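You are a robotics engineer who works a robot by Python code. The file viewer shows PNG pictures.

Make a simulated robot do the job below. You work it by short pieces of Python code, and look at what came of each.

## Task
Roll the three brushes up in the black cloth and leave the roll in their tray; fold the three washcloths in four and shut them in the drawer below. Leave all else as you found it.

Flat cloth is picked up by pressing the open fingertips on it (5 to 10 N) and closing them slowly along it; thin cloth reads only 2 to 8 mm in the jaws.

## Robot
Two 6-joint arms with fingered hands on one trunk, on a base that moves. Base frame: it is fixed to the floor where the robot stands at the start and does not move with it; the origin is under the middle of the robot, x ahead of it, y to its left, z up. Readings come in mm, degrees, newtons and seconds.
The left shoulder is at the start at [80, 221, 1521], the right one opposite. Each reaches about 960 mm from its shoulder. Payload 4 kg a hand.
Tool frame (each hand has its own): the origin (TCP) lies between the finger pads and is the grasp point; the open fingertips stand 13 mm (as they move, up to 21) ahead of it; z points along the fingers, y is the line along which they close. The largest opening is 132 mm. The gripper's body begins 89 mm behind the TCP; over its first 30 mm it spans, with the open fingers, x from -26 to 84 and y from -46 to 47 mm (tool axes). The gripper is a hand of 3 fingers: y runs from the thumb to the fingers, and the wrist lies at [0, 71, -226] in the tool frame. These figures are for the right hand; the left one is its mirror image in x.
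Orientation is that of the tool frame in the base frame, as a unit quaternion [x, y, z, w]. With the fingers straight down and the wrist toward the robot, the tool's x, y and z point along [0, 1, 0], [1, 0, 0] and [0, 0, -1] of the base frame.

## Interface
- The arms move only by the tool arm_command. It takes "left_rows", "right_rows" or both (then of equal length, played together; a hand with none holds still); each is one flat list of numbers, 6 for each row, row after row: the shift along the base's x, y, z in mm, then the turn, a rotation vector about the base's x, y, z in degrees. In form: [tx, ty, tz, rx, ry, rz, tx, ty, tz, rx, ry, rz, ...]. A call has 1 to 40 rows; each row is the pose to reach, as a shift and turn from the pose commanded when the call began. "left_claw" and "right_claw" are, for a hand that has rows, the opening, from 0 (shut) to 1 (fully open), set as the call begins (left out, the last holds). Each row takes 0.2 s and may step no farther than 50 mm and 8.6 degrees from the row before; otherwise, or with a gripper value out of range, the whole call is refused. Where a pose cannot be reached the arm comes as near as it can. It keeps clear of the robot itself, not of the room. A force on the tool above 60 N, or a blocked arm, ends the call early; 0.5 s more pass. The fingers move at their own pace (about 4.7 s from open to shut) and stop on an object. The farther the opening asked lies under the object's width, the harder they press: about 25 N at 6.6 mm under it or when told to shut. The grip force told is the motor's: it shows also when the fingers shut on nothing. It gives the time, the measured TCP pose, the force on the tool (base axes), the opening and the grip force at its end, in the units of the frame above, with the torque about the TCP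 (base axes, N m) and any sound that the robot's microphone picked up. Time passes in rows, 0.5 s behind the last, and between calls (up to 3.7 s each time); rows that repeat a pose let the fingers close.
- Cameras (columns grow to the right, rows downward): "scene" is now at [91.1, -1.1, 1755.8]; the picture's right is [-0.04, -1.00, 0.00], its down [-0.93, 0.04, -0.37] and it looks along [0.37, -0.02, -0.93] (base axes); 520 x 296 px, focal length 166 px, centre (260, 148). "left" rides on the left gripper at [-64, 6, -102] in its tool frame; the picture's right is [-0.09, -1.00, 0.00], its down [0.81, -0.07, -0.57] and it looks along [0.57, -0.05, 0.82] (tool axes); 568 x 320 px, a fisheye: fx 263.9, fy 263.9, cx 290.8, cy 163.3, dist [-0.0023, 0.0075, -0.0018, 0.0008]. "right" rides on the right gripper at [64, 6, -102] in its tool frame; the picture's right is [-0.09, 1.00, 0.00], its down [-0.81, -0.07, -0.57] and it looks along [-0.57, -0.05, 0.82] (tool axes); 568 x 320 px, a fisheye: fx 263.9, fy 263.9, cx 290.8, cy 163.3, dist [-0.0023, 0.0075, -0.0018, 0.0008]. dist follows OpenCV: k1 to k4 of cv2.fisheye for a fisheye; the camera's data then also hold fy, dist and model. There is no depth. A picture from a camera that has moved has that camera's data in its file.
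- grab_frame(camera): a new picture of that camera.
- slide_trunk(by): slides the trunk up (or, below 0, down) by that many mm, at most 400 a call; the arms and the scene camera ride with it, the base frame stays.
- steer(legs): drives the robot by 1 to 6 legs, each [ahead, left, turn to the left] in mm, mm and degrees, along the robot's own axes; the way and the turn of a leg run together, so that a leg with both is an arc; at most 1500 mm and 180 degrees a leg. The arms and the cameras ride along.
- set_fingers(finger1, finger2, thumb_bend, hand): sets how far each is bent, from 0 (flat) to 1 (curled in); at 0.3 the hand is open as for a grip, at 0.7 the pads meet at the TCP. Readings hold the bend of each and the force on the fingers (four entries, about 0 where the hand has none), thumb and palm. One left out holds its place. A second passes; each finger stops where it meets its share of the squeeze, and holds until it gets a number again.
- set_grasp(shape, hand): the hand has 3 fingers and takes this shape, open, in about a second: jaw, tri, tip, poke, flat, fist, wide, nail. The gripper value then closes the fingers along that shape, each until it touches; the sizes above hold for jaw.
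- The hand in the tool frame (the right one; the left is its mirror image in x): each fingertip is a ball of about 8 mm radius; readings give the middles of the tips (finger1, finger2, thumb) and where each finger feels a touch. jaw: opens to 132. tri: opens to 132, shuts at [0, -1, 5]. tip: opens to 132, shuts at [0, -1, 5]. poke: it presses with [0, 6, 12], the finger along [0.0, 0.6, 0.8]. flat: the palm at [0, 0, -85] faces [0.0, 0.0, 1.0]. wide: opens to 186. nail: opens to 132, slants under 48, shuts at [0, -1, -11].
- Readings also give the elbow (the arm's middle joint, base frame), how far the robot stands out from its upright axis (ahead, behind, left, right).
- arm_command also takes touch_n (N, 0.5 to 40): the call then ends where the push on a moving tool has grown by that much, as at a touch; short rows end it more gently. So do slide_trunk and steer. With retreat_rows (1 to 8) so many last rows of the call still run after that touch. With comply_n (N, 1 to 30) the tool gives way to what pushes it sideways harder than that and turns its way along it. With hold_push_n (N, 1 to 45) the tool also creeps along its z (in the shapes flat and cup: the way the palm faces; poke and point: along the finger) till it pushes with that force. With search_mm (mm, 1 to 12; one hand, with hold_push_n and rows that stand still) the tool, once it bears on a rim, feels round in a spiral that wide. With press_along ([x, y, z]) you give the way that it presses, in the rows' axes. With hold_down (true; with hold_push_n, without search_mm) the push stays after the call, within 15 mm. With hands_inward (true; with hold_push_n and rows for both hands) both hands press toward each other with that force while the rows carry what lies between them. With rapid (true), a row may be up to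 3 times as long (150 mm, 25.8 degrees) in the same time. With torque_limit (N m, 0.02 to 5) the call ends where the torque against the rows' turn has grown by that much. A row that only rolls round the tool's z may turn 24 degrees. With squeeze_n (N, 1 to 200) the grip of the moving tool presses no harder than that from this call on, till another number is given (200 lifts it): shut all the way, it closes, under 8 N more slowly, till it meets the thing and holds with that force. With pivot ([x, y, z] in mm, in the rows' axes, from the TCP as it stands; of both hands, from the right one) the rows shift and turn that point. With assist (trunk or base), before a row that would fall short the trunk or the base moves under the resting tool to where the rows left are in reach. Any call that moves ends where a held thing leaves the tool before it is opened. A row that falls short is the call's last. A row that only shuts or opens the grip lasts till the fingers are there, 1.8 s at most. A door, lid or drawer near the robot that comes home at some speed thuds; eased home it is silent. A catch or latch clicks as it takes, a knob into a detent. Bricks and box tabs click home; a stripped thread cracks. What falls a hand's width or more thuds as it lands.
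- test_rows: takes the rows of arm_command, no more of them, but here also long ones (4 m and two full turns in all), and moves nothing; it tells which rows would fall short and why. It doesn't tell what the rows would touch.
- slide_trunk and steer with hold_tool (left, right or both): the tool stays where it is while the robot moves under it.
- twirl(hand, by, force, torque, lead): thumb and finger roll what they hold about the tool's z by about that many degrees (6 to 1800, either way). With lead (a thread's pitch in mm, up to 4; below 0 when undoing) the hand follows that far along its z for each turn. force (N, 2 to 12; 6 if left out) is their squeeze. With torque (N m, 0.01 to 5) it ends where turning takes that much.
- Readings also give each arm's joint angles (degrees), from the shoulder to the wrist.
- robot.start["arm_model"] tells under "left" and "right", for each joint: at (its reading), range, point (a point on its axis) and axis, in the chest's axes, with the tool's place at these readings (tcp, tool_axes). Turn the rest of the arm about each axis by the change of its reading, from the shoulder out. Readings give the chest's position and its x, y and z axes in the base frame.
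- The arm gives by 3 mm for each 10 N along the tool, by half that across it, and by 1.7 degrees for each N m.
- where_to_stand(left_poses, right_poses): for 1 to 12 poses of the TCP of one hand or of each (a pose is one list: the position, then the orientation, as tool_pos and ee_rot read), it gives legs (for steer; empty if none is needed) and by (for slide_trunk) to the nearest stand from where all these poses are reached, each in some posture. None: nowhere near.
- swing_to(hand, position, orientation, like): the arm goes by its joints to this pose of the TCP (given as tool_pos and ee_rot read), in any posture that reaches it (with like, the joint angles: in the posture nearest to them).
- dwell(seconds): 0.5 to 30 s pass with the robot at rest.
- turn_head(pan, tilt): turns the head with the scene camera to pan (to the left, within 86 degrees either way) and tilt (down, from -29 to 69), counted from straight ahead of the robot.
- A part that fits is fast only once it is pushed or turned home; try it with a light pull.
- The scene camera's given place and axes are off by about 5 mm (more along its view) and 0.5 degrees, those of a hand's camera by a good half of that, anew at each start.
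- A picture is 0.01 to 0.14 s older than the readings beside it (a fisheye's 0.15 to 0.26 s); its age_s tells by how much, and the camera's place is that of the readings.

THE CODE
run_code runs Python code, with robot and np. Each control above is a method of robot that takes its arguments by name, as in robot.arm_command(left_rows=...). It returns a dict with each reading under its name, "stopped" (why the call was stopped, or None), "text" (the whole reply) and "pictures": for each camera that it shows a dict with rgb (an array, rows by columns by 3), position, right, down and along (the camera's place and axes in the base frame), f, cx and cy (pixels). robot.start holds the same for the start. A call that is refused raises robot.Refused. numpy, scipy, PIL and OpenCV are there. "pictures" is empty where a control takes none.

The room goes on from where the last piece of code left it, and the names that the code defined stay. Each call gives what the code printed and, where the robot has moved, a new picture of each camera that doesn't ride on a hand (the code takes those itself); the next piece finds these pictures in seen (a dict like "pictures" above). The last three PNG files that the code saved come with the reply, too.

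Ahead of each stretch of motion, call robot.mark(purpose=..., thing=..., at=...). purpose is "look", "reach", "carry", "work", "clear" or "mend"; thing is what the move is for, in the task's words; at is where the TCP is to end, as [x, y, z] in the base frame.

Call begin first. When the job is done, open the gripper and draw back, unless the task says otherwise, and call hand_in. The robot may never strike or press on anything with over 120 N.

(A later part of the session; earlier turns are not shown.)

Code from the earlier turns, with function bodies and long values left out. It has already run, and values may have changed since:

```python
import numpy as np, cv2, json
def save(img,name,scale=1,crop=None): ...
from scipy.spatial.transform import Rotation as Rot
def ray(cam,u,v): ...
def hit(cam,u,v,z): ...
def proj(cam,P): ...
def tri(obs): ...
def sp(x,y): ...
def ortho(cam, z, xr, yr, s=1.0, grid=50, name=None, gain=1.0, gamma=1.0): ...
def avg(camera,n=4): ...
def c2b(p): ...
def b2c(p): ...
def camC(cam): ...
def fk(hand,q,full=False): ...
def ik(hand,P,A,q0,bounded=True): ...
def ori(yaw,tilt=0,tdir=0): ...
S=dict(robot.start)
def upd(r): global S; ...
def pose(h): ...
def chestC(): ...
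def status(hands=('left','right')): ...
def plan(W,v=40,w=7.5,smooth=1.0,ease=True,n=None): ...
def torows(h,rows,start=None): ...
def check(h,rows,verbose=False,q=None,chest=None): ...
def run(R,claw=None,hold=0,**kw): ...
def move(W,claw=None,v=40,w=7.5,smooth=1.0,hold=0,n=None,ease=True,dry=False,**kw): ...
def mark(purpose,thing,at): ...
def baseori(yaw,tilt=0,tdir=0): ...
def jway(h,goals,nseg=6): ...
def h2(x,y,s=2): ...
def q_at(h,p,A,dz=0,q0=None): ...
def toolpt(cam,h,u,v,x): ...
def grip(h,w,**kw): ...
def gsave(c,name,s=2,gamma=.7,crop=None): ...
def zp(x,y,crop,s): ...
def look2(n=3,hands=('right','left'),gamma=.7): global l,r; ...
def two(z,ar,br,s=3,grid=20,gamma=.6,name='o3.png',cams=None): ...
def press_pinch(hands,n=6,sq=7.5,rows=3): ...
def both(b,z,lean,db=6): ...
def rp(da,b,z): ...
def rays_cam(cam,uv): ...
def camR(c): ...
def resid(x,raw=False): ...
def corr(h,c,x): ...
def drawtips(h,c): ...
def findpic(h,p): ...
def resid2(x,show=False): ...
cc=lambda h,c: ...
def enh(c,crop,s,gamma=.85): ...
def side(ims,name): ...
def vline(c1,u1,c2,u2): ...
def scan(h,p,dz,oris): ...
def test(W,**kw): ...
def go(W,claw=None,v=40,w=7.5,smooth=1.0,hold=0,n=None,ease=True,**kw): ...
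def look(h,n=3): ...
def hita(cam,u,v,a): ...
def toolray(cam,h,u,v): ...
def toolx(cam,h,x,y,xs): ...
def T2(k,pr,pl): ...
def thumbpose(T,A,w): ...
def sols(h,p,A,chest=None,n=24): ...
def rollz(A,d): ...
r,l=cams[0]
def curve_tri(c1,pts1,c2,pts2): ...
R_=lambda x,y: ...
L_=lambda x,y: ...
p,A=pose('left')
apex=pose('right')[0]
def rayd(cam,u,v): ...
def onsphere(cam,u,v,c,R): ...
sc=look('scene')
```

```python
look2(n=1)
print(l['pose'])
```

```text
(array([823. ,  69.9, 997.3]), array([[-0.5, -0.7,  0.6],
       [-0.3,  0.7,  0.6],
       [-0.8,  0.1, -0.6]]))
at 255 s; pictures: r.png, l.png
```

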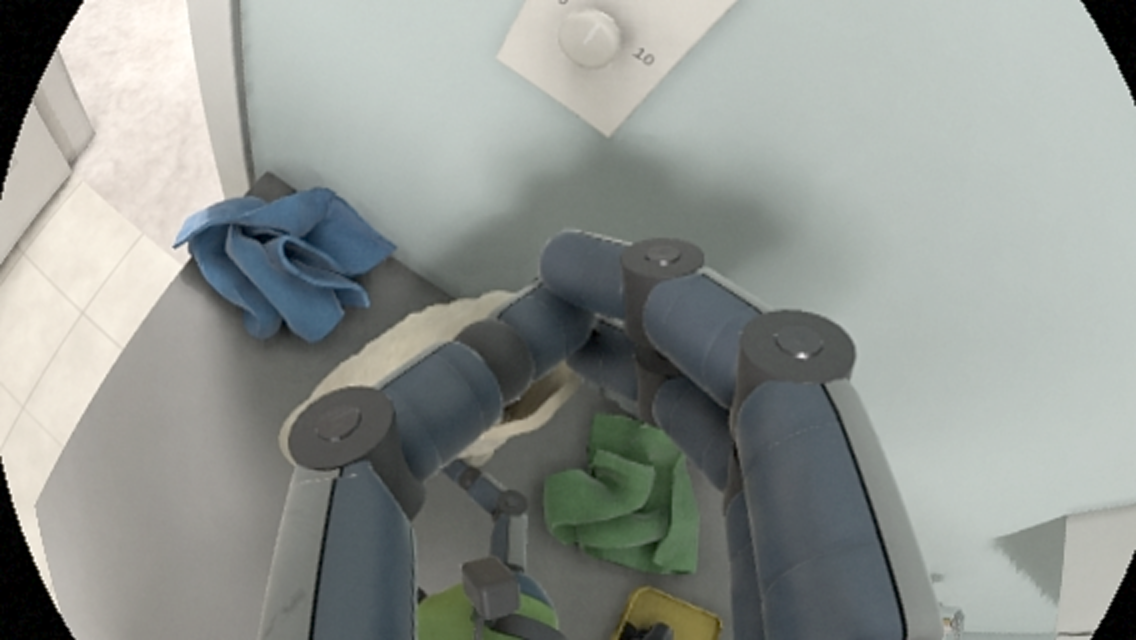

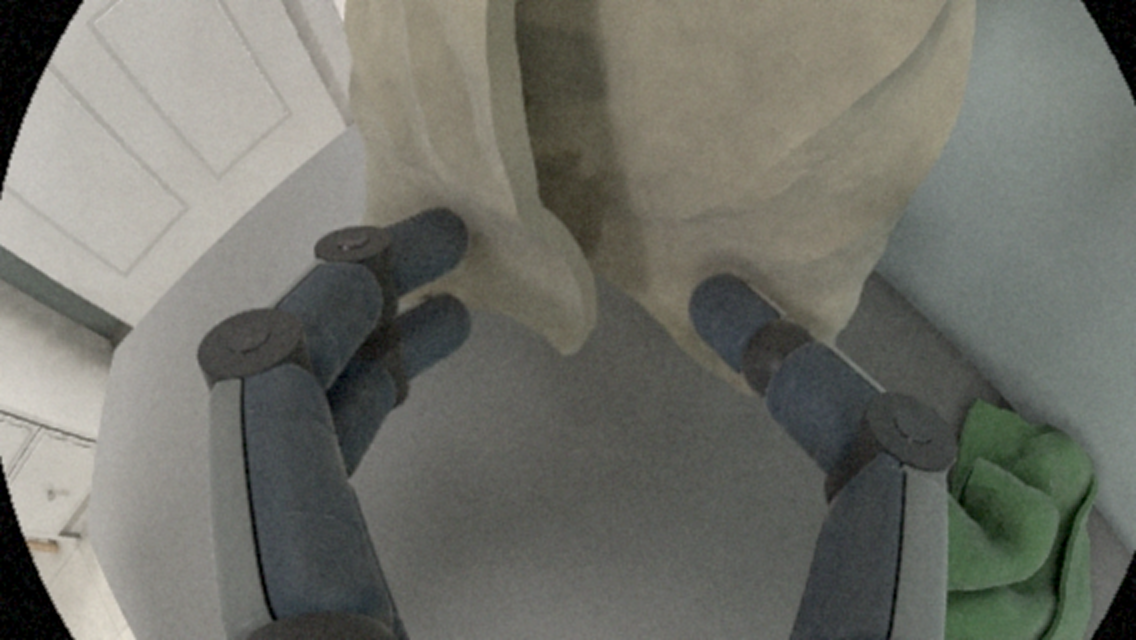

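```python
p,A=pose('left')
for q,Rs in [((570,353),(262,268)),((592,290),(255,261)),((540,205),(236,242)),((520,100),(200,210)),((480,315),(262,268))]:
    for R in Rs:
        P=onsphere(l,*h2(*q),apex,R)[1]; print(q,R,np.round(P),np.round(A.T@(P-p)))
print(np.linalg.norm(np.array([833.8,24,983.3])-apex), np.linalg.norm(p+A@[-12,38,5]-apex),np.linalg.norm(p+A@[0,-31,4]-apex))
side([enh(l,(200,40,400,220),6,0.55)],'z.png')
```

```text
(570, 353) 262 [813.  69. 986.] [15.  5. -0.]
(570, 353) 268 [814.  70. 979.] [19.  5.  5.]
(592, 290) 255 [827.  75. 991.] [2. 1. 9.]
(592, 290) 261 [829.  77. 985.] [ 5.  0. 15.]
(540, 205) 236 [ 827.   92. 1010.] [-20.  15.   9.]
(540, 205) 242 [ 830.   95. 1004.] [-17.  15.  15.]
(520, 100) 200 [ 825.   90. 1046.] [-48.  18. -14.]
(520, 100) 210 [ 831.   99. 1036.] [-45.  20.   0.]
(480, 315) 262 [803.  92. 987.] [11. 28.  7.]
(480, 315) 268 [804.  95. 981.] [15. 29. 13.]
267.8462128135277 241.79663842227538 254.6221963601037
at 255 s; pictures: z.png
```

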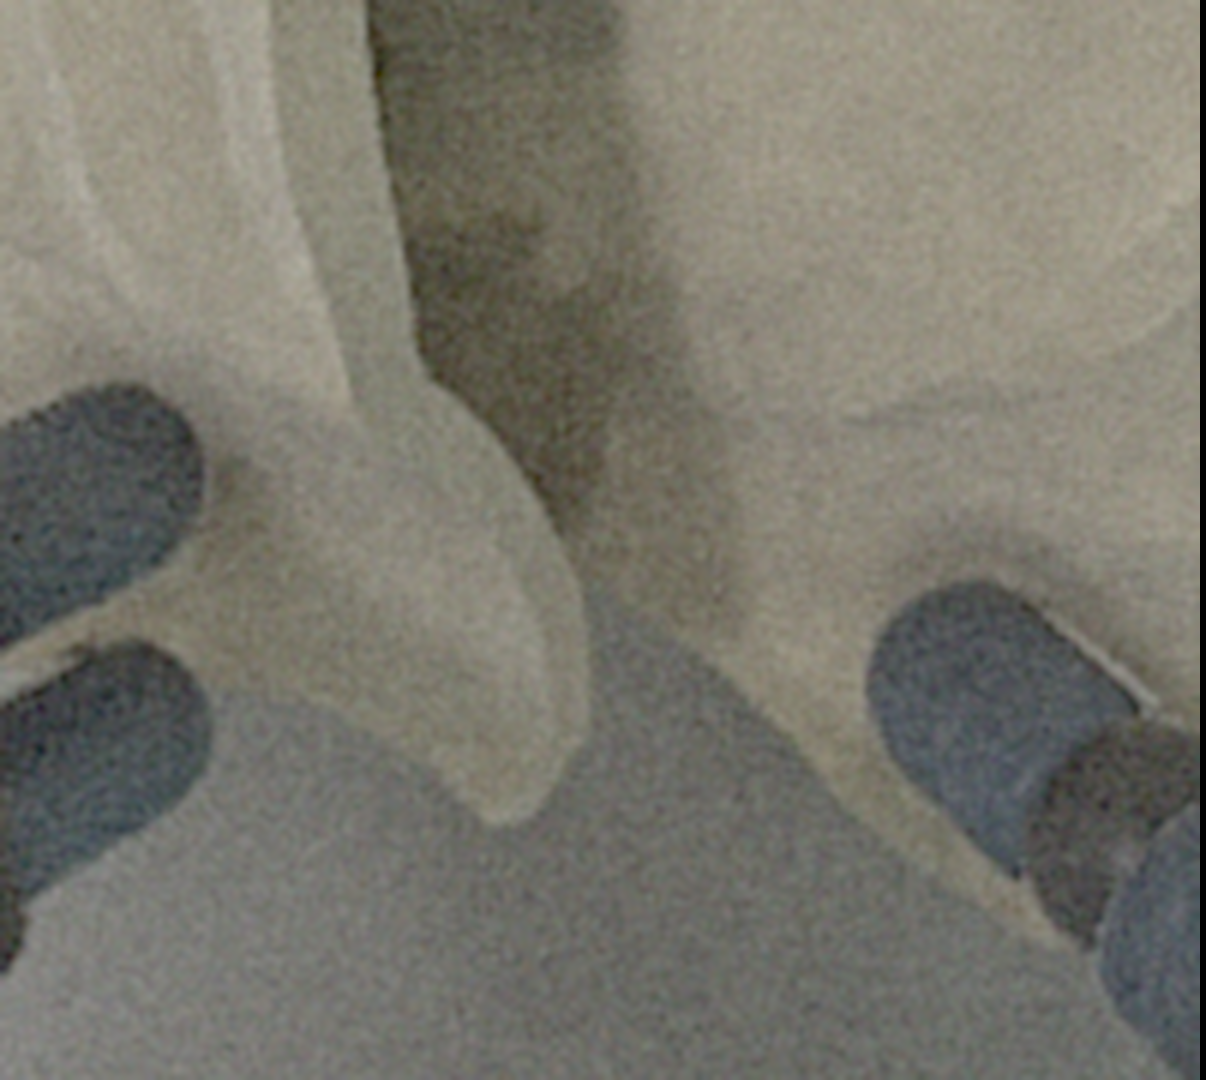

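```python
res=upd(robot.dwell(seconds=2))
print(S['left_bend'],S['left_fingertips'])
look2(n=1)
```

```text
[0.42, 0.42, 0.57] [[-11.9, 53.8, 6.2], [11.6, 55.5, 5.5], [0.4, -31.4, 4.3]]
at 257 s; pictures: scene, r.png, l.png
```

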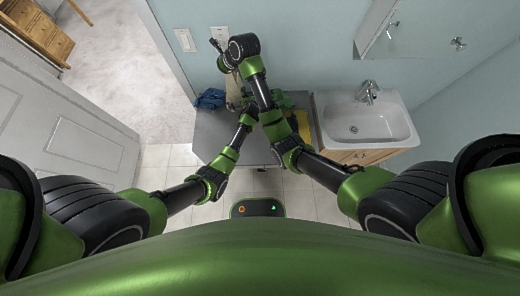

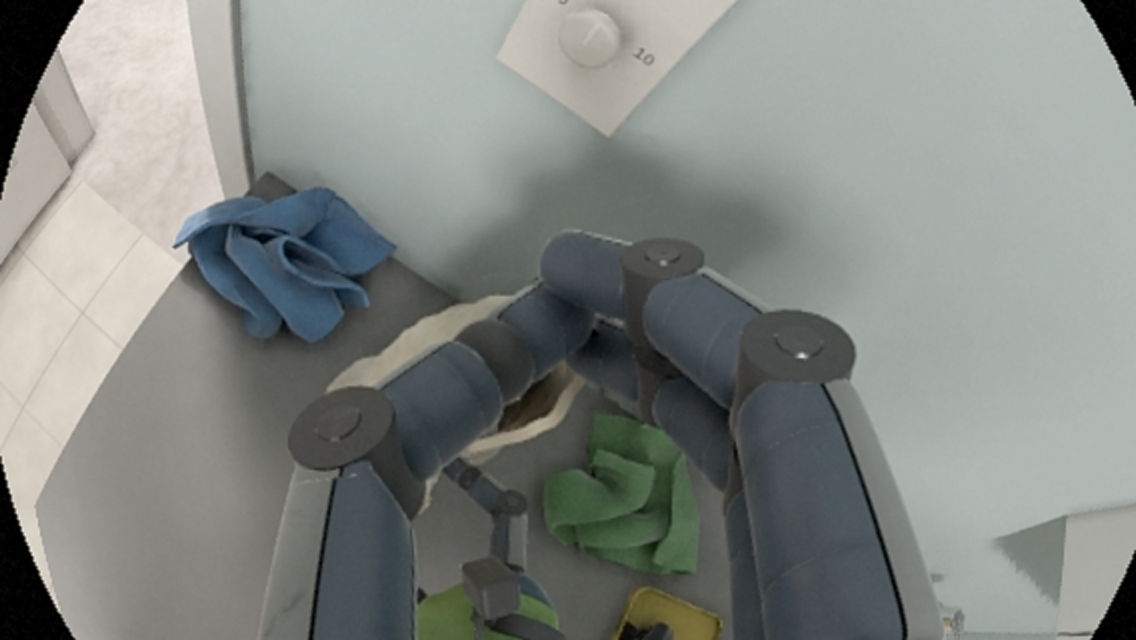

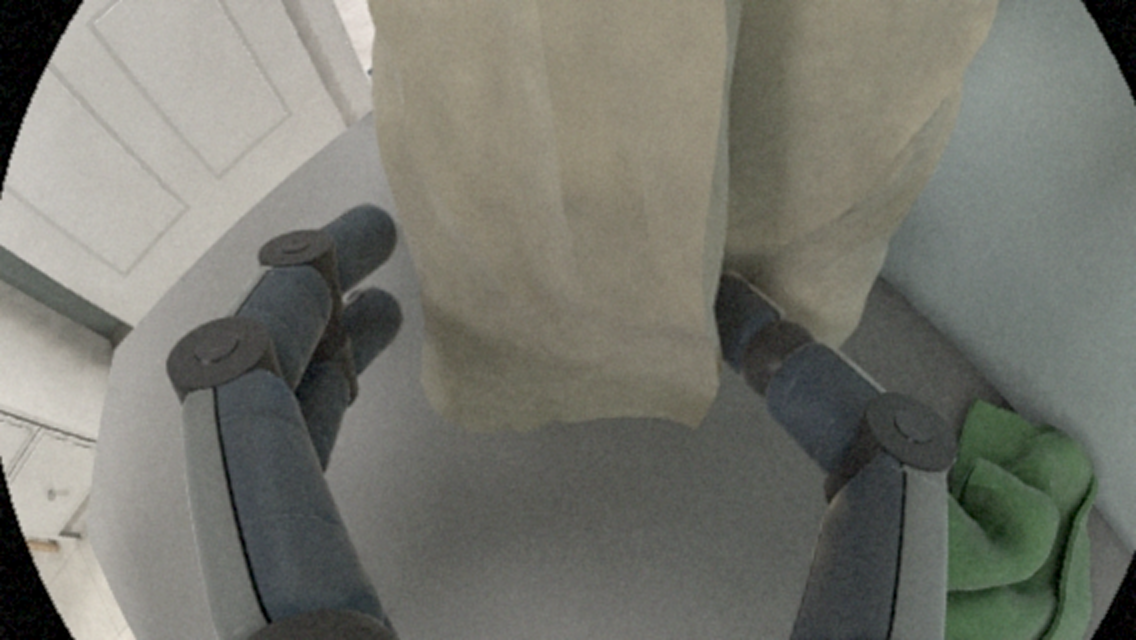

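```python
look2(n=1)
p,A=pose('left')
for q,Rs in [((698,428),(264,270)),((718,370),(250,256)),((718,280),(230,240)),((480,432),(275,285))]:
    for R in Rs:
        P=onsphere(l,*h2(*q),apex,R)[1]; print(q,R,np.round(P),np.round(A.T@(P-p)))
side([enh(r,(195,205,275,280),10,0.7)],'z.png')
print(proj(r,p+A@[0,-31,4]))
```

```text
(698, 428) 264 [820.  33. 987.] [ 22. -26. -17.]
(698, 428) 270 [822.  33. 980.] [ 26. -28. -13.]
(718, 370) 250 [830.  39. 999.] [  5. -27. -15.]
(718, 370) 256 [832.  39. 993.] [  9. -29. -10.]
(718, 280) 230 [ 837.   50. 1017.] [-17. -22. -14.]
(718, 280) 240 [ 843.   52. 1007.] [-11. -26.  -4.]
(480, 432) 275 [783.  72. 978.] [ 34.  26. -11.]
(480, 432) 285 [783.  75. 968.] [42. 28. -4.]
[223.3 229. ]
at 261 s; pictures: r.png, l.png, z.png
```

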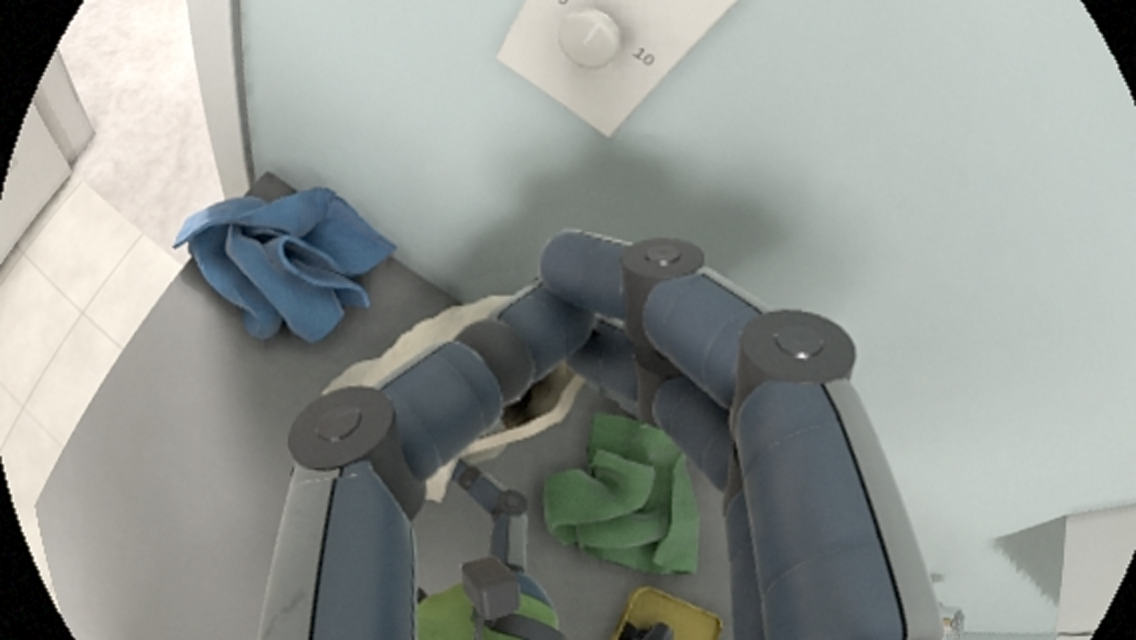

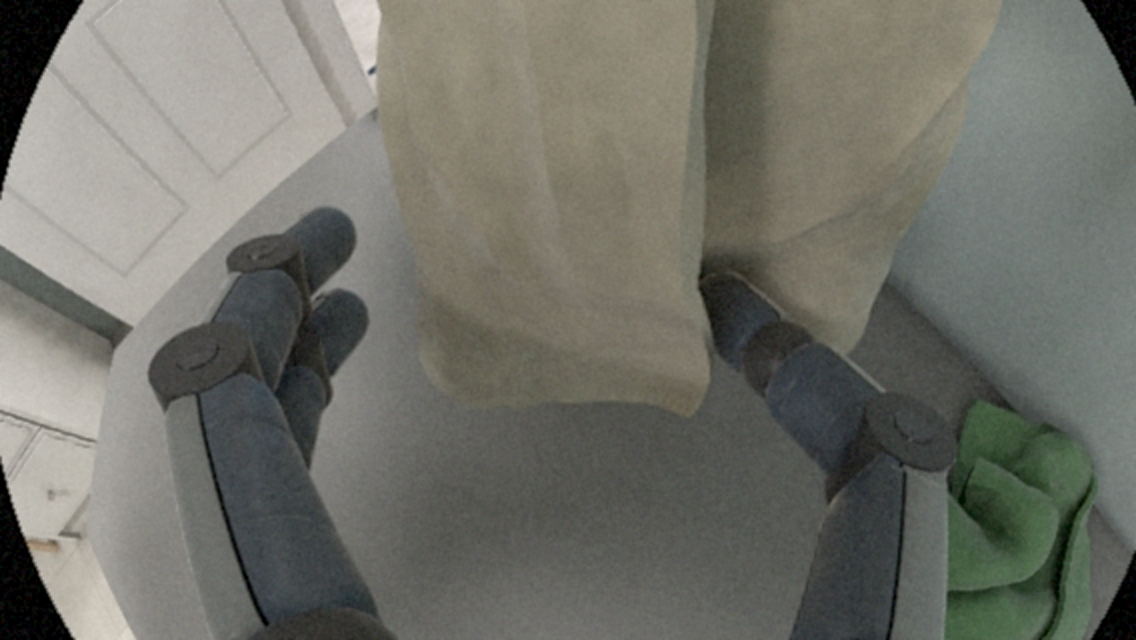

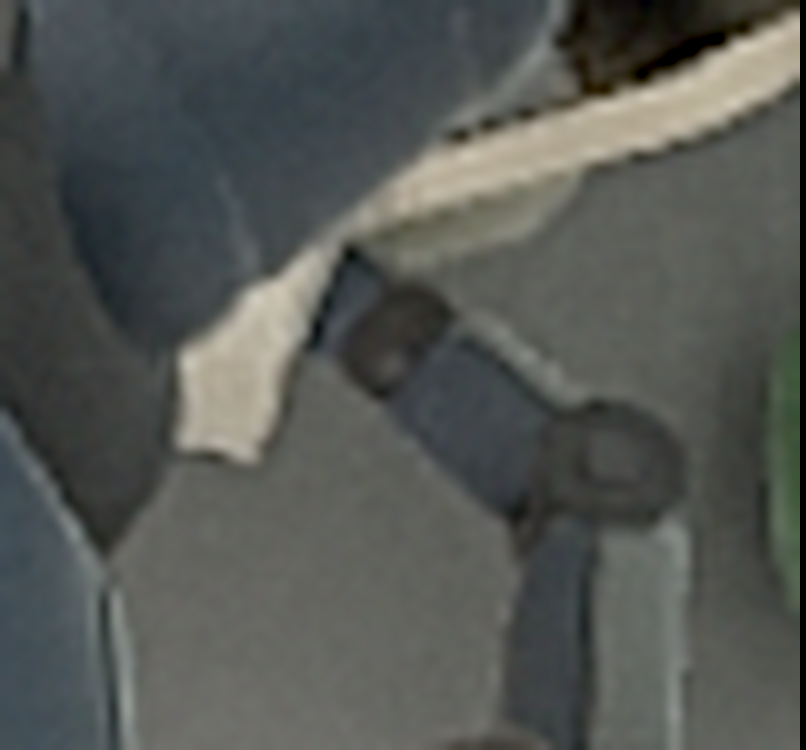

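```python
p,A=pose('left')
p1=p+10*A[:,1]+np.array([-2,-2,-2.]); p2=p+8*A[:,1]+np.array([-11,-11,-4.]); p3=p+4*A[:,1]+np.array([-16,-16,-4.])
rows=[(p+(p1-p)*t,A) for t in (.33,.66,1)]+[(p1+(p2-p1)*t,A) for t in (.25,.5,.75,1)]+[(p2+(p3-p2)*t,A) for t in (.33,.66,1)]
run({'left':rows},claw={'left':0},hold=6,squeeze_n=12)
status(); print(S['left_fingertips'],S['left_bend'])
look2(n=1)
```

```text
NOTE: ['left_mean force: [4.38, -1.35, -1.08]', 'right_mean force: [0.44, 0.33, -1.28]', "left joints allow a turn about the tool's z of: [160.0, -10.0]"]
left p [803.7  57.  993. ] y [-0.67, 0.74, 0.1] z [0.58, 0.6, -0.56] F [ 3.5 -2.8 -0.9] w 0.0 gf 0.1 ff [0.1, 0.0, 0.0, 0.0, 0.0, 0.1] q [-29.0, 14.1, 0.0, 76.6, -39.4, -39.9, 155.4]
right p [ 849.2   79.7 1244.8] y [0.42, -0.75, 0.51] z [0.84, 0.11, -0.53] F [ 0.7  0.1 -1.3] w 0.0 gf 15.0 ff [0.0, 0.0, 0.0, 0.0, 0.0, 0.0] q [-26.9, 33.3, 0.0, 94.5, 19.7, -88.9, 62.5]
t 265.3 stopped None chest [ 135.8  -18.4 1515.4]
[[-12.5, 15.3, 5.6], [11.8, 14.7, 5.6], [1.1, -3.7, 4.9]] [0.65, 0.66, 0.7]
at 266 s; pictures: scene, r.png, l.png
```

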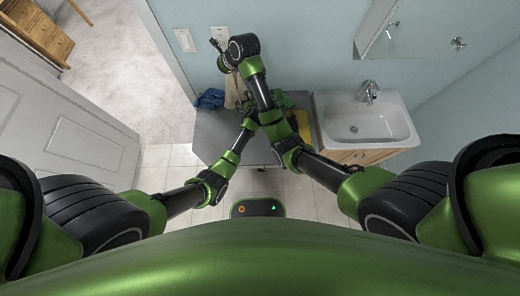

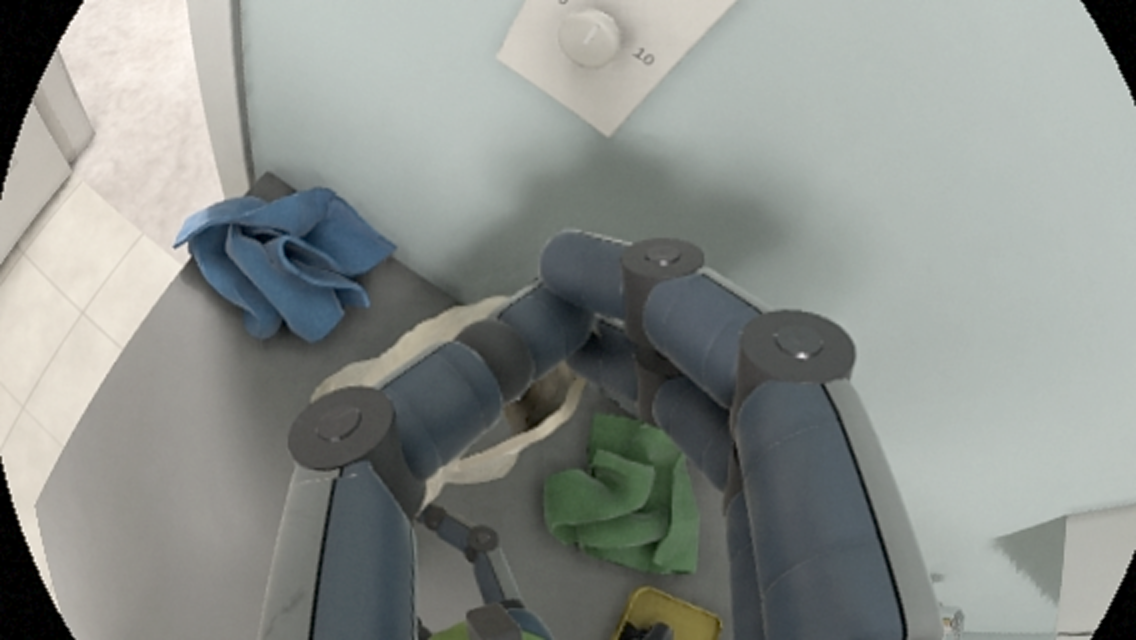

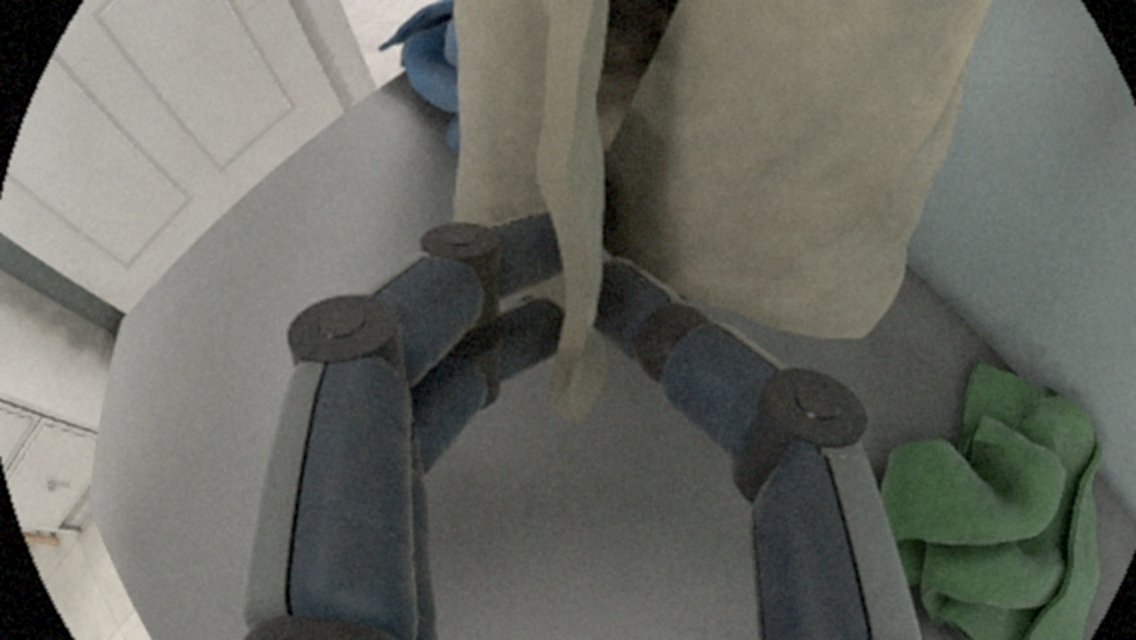

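```python
grip('left',0,squeeze_n=15)
status(); print(S['left_fingertips'],S['left_bend'])
look2(n=2,hands=('left',))
p,A=pose('left')
side([enh(l,(220,60,380,240),5,0.55)],'z.png')
for q,Rs in [((575,420),(264,270))]:
    for R in Rs:
        P=onsphere(l,*h2(*q),apex,R)[1]; print(q,R,np.round(P),np.round(A.T@(P-p)))
print(np.linalg.norm(p-apex))
```

```text
NOTE: ['left_mean force: [4.41, -1.34, -0.94]', 'right_mean force: [0.41, 0.33, -1.47]', "left joints allow a turn about the tool's z of: [160.0, -10.0]"]
left p [803.7  57.  993.1] y [-0.67, 0.74, 0.1] z [0.58, 0.6, -0.56] F [ 3.8 -2.5 -0.7] w 0.0 gf 15.1 ff [0.1, 0.1, 0.0, 0.0, 0.1, 0.1] q [-29.0, 14.1, 0.0, 76.6, -39.4, -39.9, 155.4]
right p [ 849.2   79.8 1244.8] y [0.42, -0.75, 0.51] z [0.84, 0.11, -0.53] F [ 0.3  0.2 -1.6] w 0.0 gf 15.3 ff [0.1, 0.0, 0.0, 0.0, 0.0, 0.0] q [-26.9, 33.3, 0.0, 94.5, 19.7, -88.9, 62.5]
t 266.3 stopped None chest [ 135.8  -18.4 1515.4]
[[-12.5, 12.1, 7.2], [12.2, 10.7, 6.2], [-0.2, -5.6, 4.5]] [0.67, 0.68, 0.7]
(575, 420) 264 [781.  41. 993.] [ 16.   4. -22.]
(575, 420) 270 [782.  42. 986.] [ 21.   3. -18.]
256.78344962243955
at 266 s; pictures: scene, l.png, z.png
```

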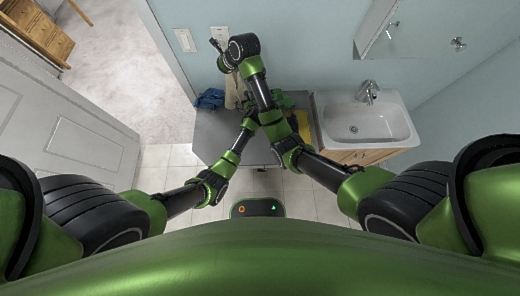

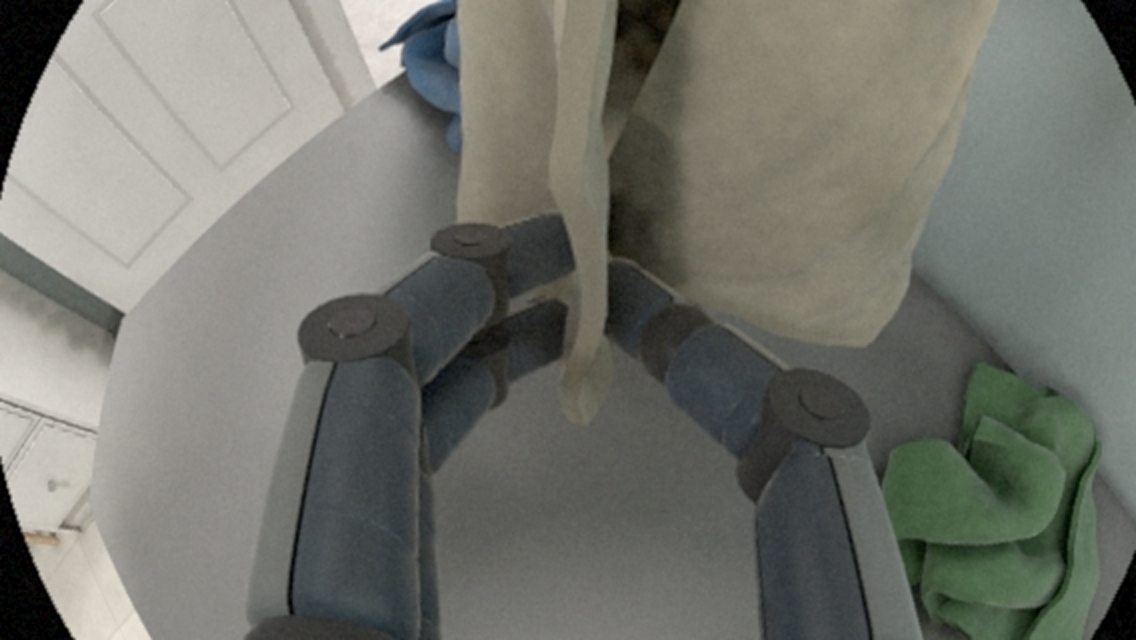

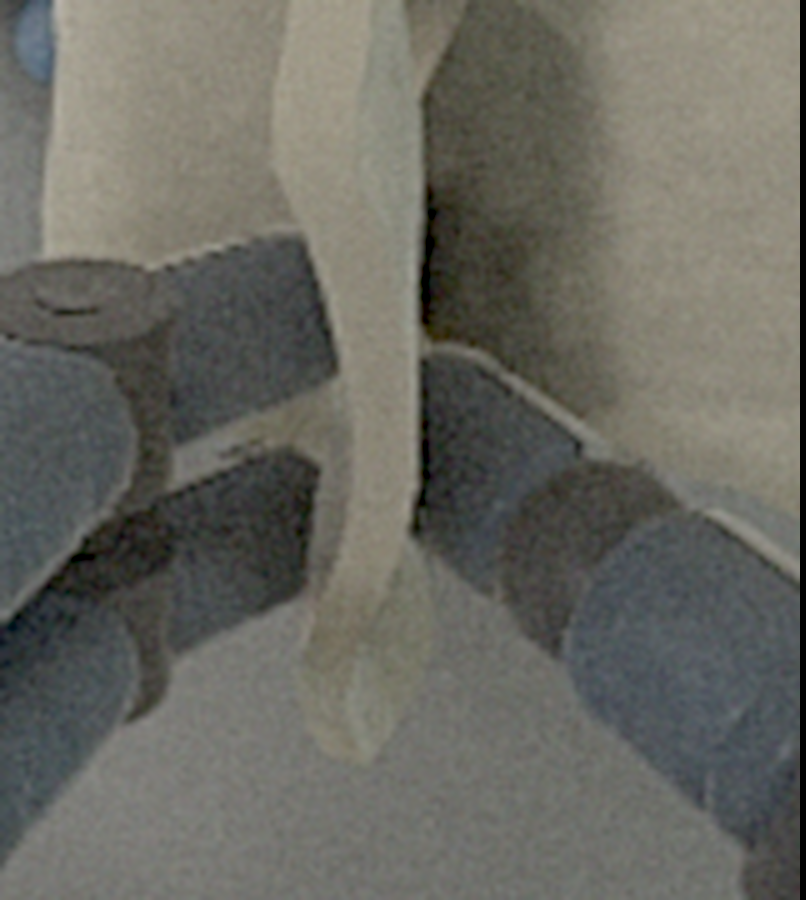

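```python
from scipy.spatial.transform import Slerp
def roty(A,d): return A@Rot.from_euler('y',d,degrees=True).as_matrix()
def slerp(A,B,t): return Slerp([0,1],Rot.from_matrix(np.array([A,B])))(t).as_matrix()
pr,Ar=pose('right'); pl,Al=pose('left')
def spreadW(mid1,D1,AR1,AL1,n=8,zb=30):
    pr,Ar=pose('right'); pl,Al=pose('left')
    m0=(pr+pl)/2; d0=pl-pr; D0=np.linalg.norm(d0); u0=d0/D0; u1=np.array([0,1.,0])
    ax=np.cross(u0,u1); ang=np.arctan2(np.linalg.norm(ax),u0@u1); ax/=np.linalg.norm(ax)
    W={'left':[],'right':[]}
    for t in np.linspace(0,1,n+1)[1:]:
        u=Rot.from_rotvec(ax*ang*t).apply(u0); D=D0+(D1-D0)*t-12*np.sin(np.pi*t)
        m=m0+(np.array(mid1,float)-m0)*t+np.array([0,0,zb*np.sin(np.pi*t)])
        W['left'].append((m+u*D/2,slerp(Al,AL1,t))); W['right'].append((m-u*D/2,slerp(Ar,AR1,t)))
    return W
for tl,ph in [(65,15),(60,15),(70,10)]:
    AL1=roty(ori(0,tl,0),ph); AR1=ori(-25,tl,5)
    W=spreadW((630,30,1150),250,AR1,AL1)
    R=plan(W,v=40,w=7.5)
    print(tl,len(R['left']),check('left',R['left']),check('right',R['right']))
    print(test(W)[1])
```

```text
65 16 (0.0, array([ -22.9,  -10.4,    0. ,  135.7,  -20.6, -106.2,   25.9])) (0.0, array([-21.2, -12.6,   0. , 136.7,  10.3, -91.3,  38.5]))
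['every row is in reach']
60 16 (0.0, array([ -21.8,   -7. ,    0. ,  135.2,  -19.2, -113.4,   23.4])) (0.0, array([-20.4,  -9.1,   0. , 136.4,  12.1, -99.2,  40.2]))
['every row is in reach']
70 16 (0.0, array([-20.3, -15.3,   0. , 137.3, -17.2, -96. ,  22.9])) (0.0, array([-22. , -15.9,   0. , 136.4,   8.7, -83.1,  37.1]))
['every row is in reach']
at 267 s; pictures: scene
```

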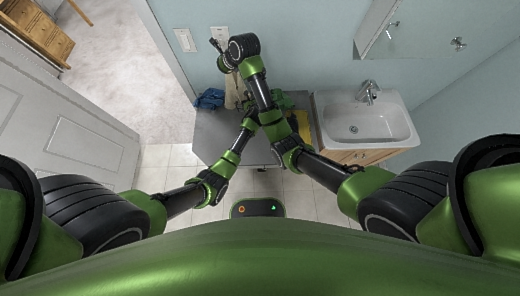

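```python
AL1=roty(ori(0,70,0),15); AR1=ori(-25,70,5)
W=spreadW((620,30,1150),252,AR1,AL1)
mark('work','beige washcloth',[620,156,1150])
go(W,v=40,w=7.5)
status(); look2(n=1)
sc=look('scene'); side([enh(sc,(190,70,310,170),10)],'z.png')
```

```text
NOTE: ["left joints allow a turn about the tool's z of: [220.0, -120.0]", "right joints allow a turn about the tool's z of: [100.0, -230.0]"]
left p [ 619.3  155.2 1150.3] y [0.34, -0.0, 0.94] z [0.91, 0.25, -0.33] F [ 5.1 -6.3 -2.2] w 0.0 gf 15.1 ff [0.0, 0.0, 0.0, 0.1, 0.0, 0.1] q [-24.9, -15.1, 0.0, 137.0, -22.5, -99.0, 29.2]
right p [ 619.1  -95.8 1150.8] y [0.34, -0.48, 0.81] z [0.94, 0.08, -0.34] F [ 0.5  4.  -1.1] w 0.0 gf 14.8 ff [0.0, 0.1, 0.1, 0.0, 0.0, 0.0] q [-22.5, -17.8, 0.0, 137.8, 8.7, -82.3, 37.5]
t 270.6 stopped None chest [ 132.9  -18.7 1515.4]
at 272 s; pictures: scene, r.png, l.png, z.png
```

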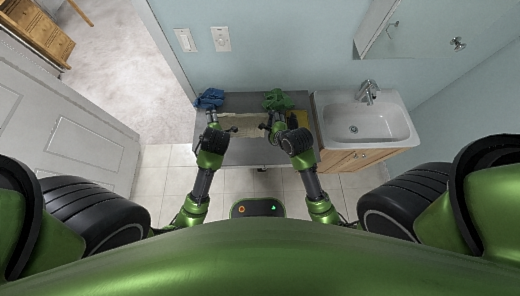

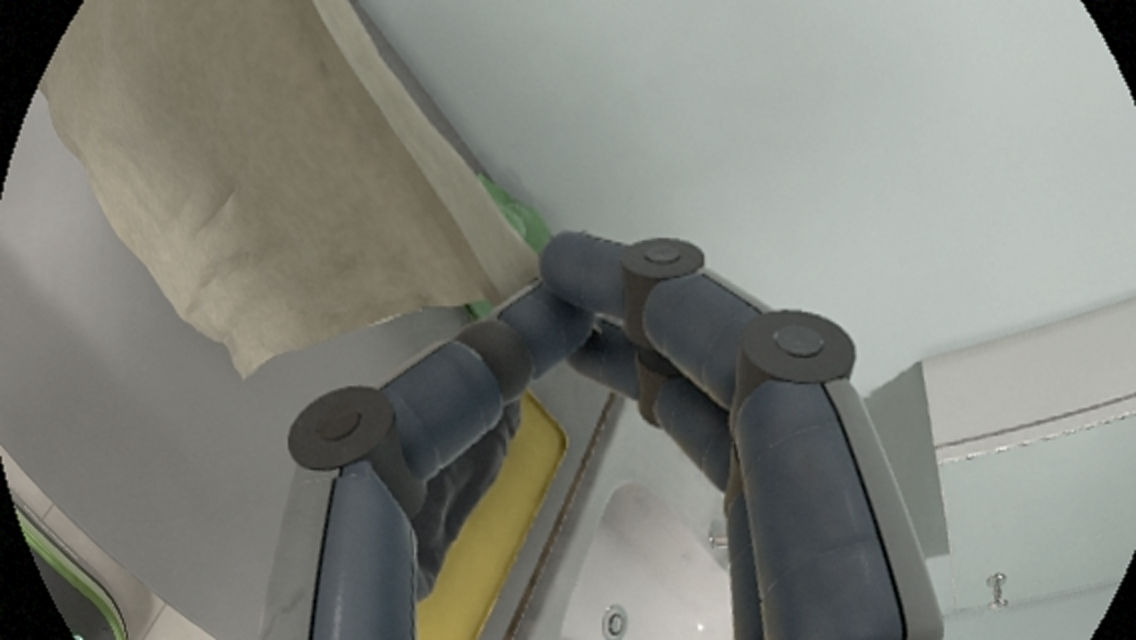

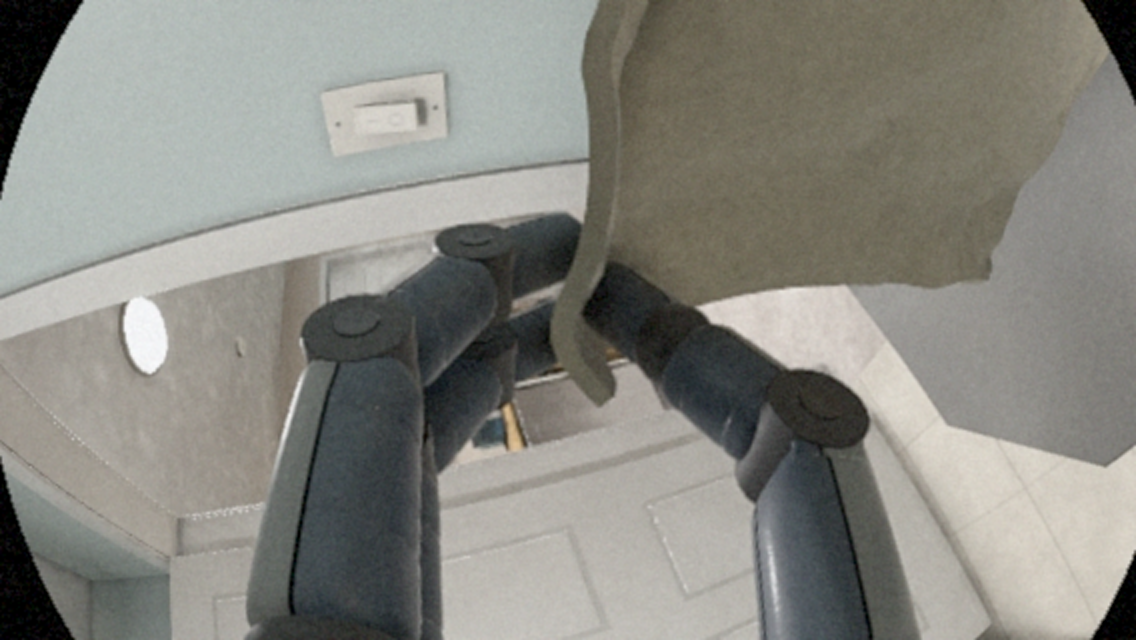

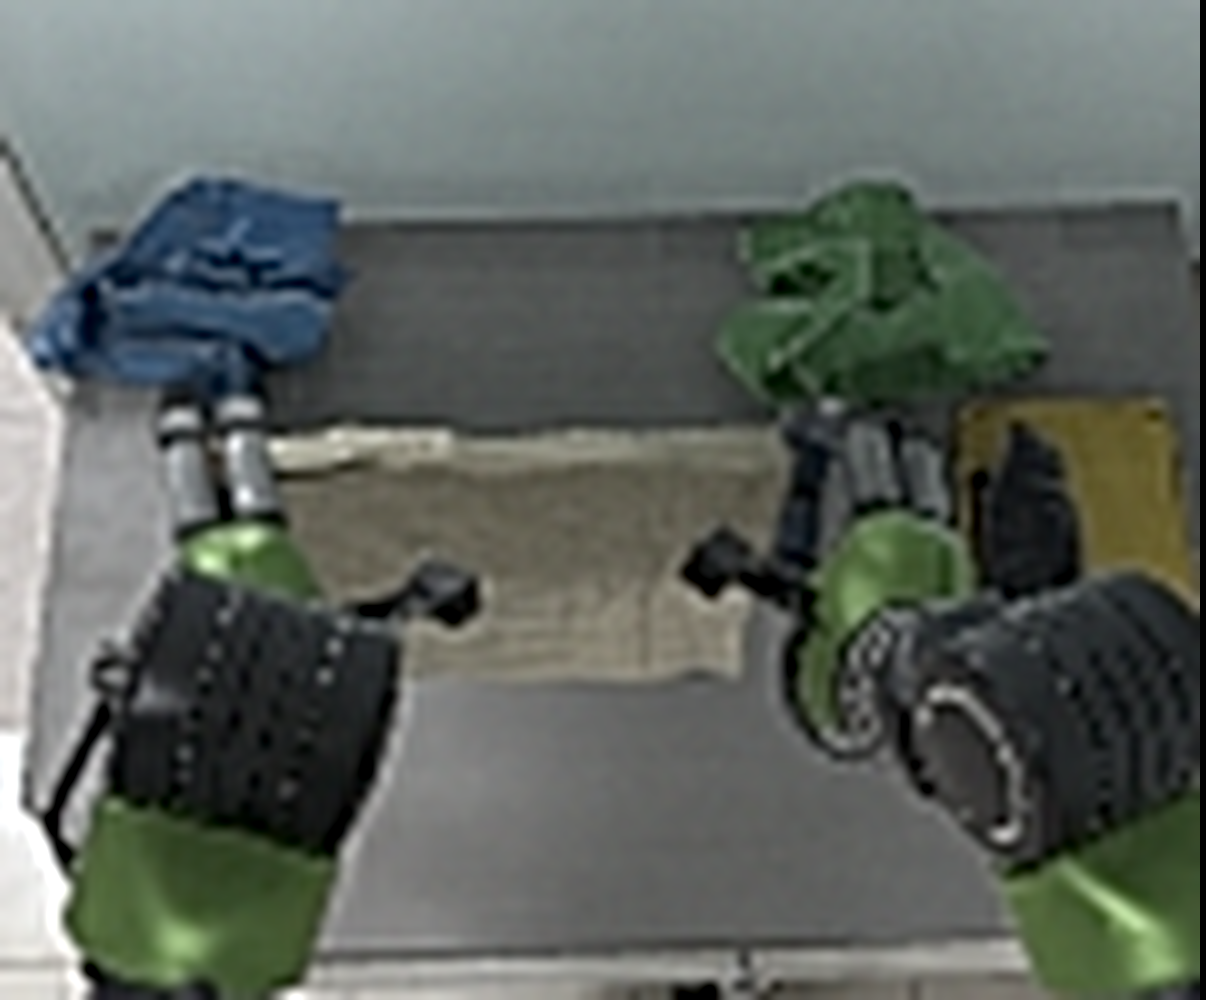

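```python
look2(n=2)
sc=look('scene')
pr,Ar=pose('right'); pl,Al=pose('left')
print(tri([(r,*h2(245,378)),(sc,*zp(740,675,(190,70),10))]))
for R in (255,265,275): print(R,np.round(onsphere(r,*h2(245,378),pr,R)[1]))
for R in (240,250,260): print(R,np.round(onsphere(l,*h2(990,278),pl,R)[1]))
print('corner in left',toolx(l,'left',605,405,(5,10,15,20)))
```

```text
(array([646.3, -73.7, 871. ]), [1.5, 1.5])
255 [638. -70. 898.]
265 [641. -71. 888.]
275 [644. -72. 878.]
240 [625. 201. 915.]
250 [628. 206. 906.]
260 [630. 210. 896.]
corner in left [array([  5.,  -2., -28.]), array([ 10.,  -3., -23.]), array([ 15.,  -3., -17.]), array([ 20.,  -4., -12.])]
at 273 s; pictures: r.png, l.png
```

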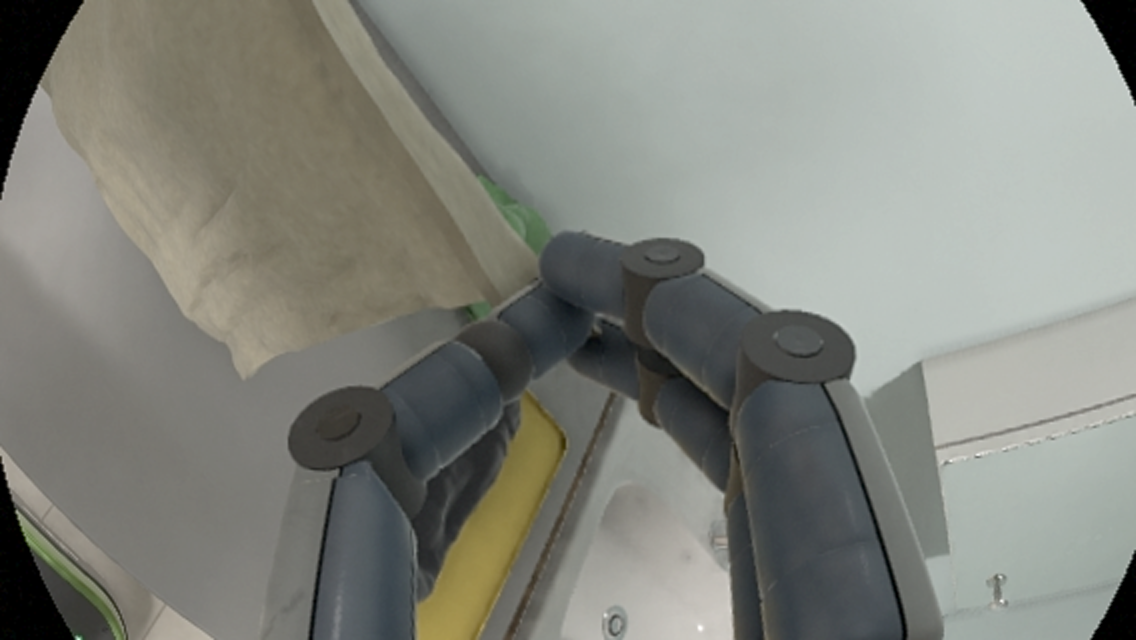

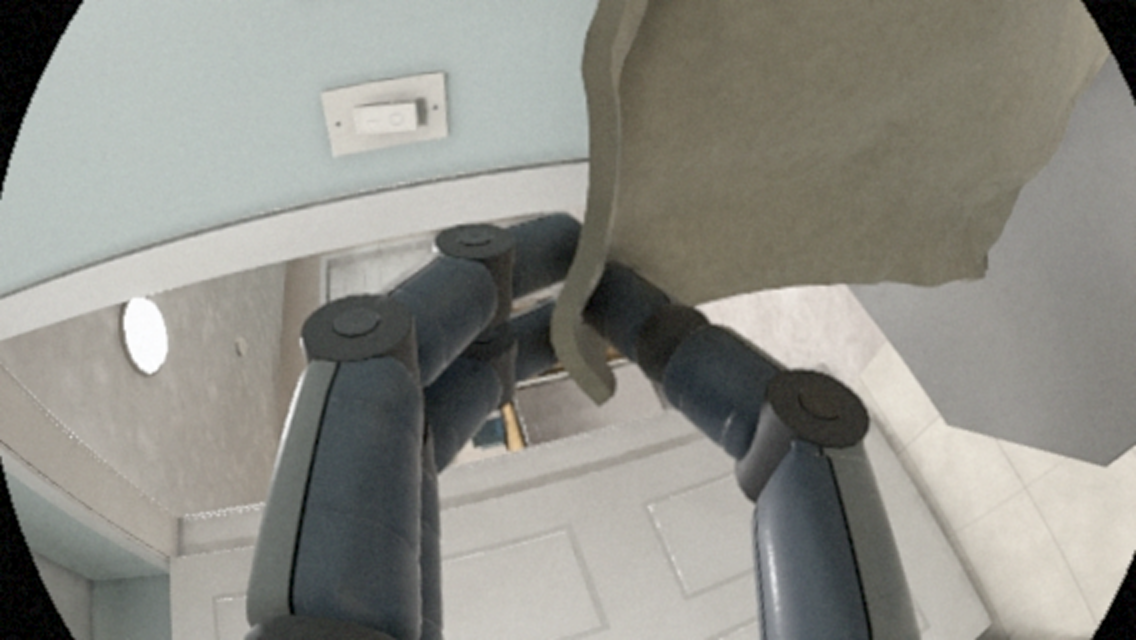

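```python
def pairW(pts,bR,bL,dv,phi=15,yawR=-25):
    W={'left':[],'right':[]}
    for a,z,tilt,ang in pts:   # ang: direction (deg from straight down, toward +a) in which the cloth leaves the hands
        d=np.array([np.sin(np.radians(ang)),0,-np.cos(np.radians(ang))])
        W['right'].append((np.array([a,bR,z],float),ori(yawR,tilt,5)))
        W['left'].append((np.array([a,bL,z],float)+dv*d,roty(ori(0,tilt,0),phi)))
    return W
W=pairW([(592,1140,70,0),(600,1118,68,0),(650,1066,64,0),(700,1016,60,0),(745,975,55,0)],-93,156,26,phi=18)
print(test(W,v=30)[1])
mark('work','beige washcloth',[745,156,950])
go(W,v=30)
status(); look2(n=2)
sc=look('scene'); side([enh(sc,(190,70,310,170),10)],'z.png')
```

```text
['every row is in reach']
NOTE: ["left joints allow a turn about the tool's z of: [220.0, -120.0]", "right joints allow a turn about the tool's z of: [110.0, -220.0]"]
left p [744.5 155.3 950. ] y [0.57, -0.0, 0.82] z [0.78, 0.31, -0.55] F [ 4.  -4.5 -1. ] w 0.0 gf 15.0 ff [0.0, 0.1, 0.1, 0.0, 0.0, 0.0] q [-16.5, 4.8, 0.0, 89.4, -17.1, -85.2, 29.9]
right p [743.9 -93.2 974.3] y [0.54, -0.45, 0.71] z [0.82, 0.07, -0.57] F [ 0.1  2.6 -1.7] w 0.0 gf 14.7 ff [0.1, 0.0, 0.1, 0.1, 0.1, 0.1] q [-14.2, 2.2, 0.0, 96.3, 15.8, -77.2, 29.1]
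t 275.5 stopped None chest [ 134.4  -18.7 1515.4]
at 276 s; pictures: scene, r.png, l.png, z.png
```

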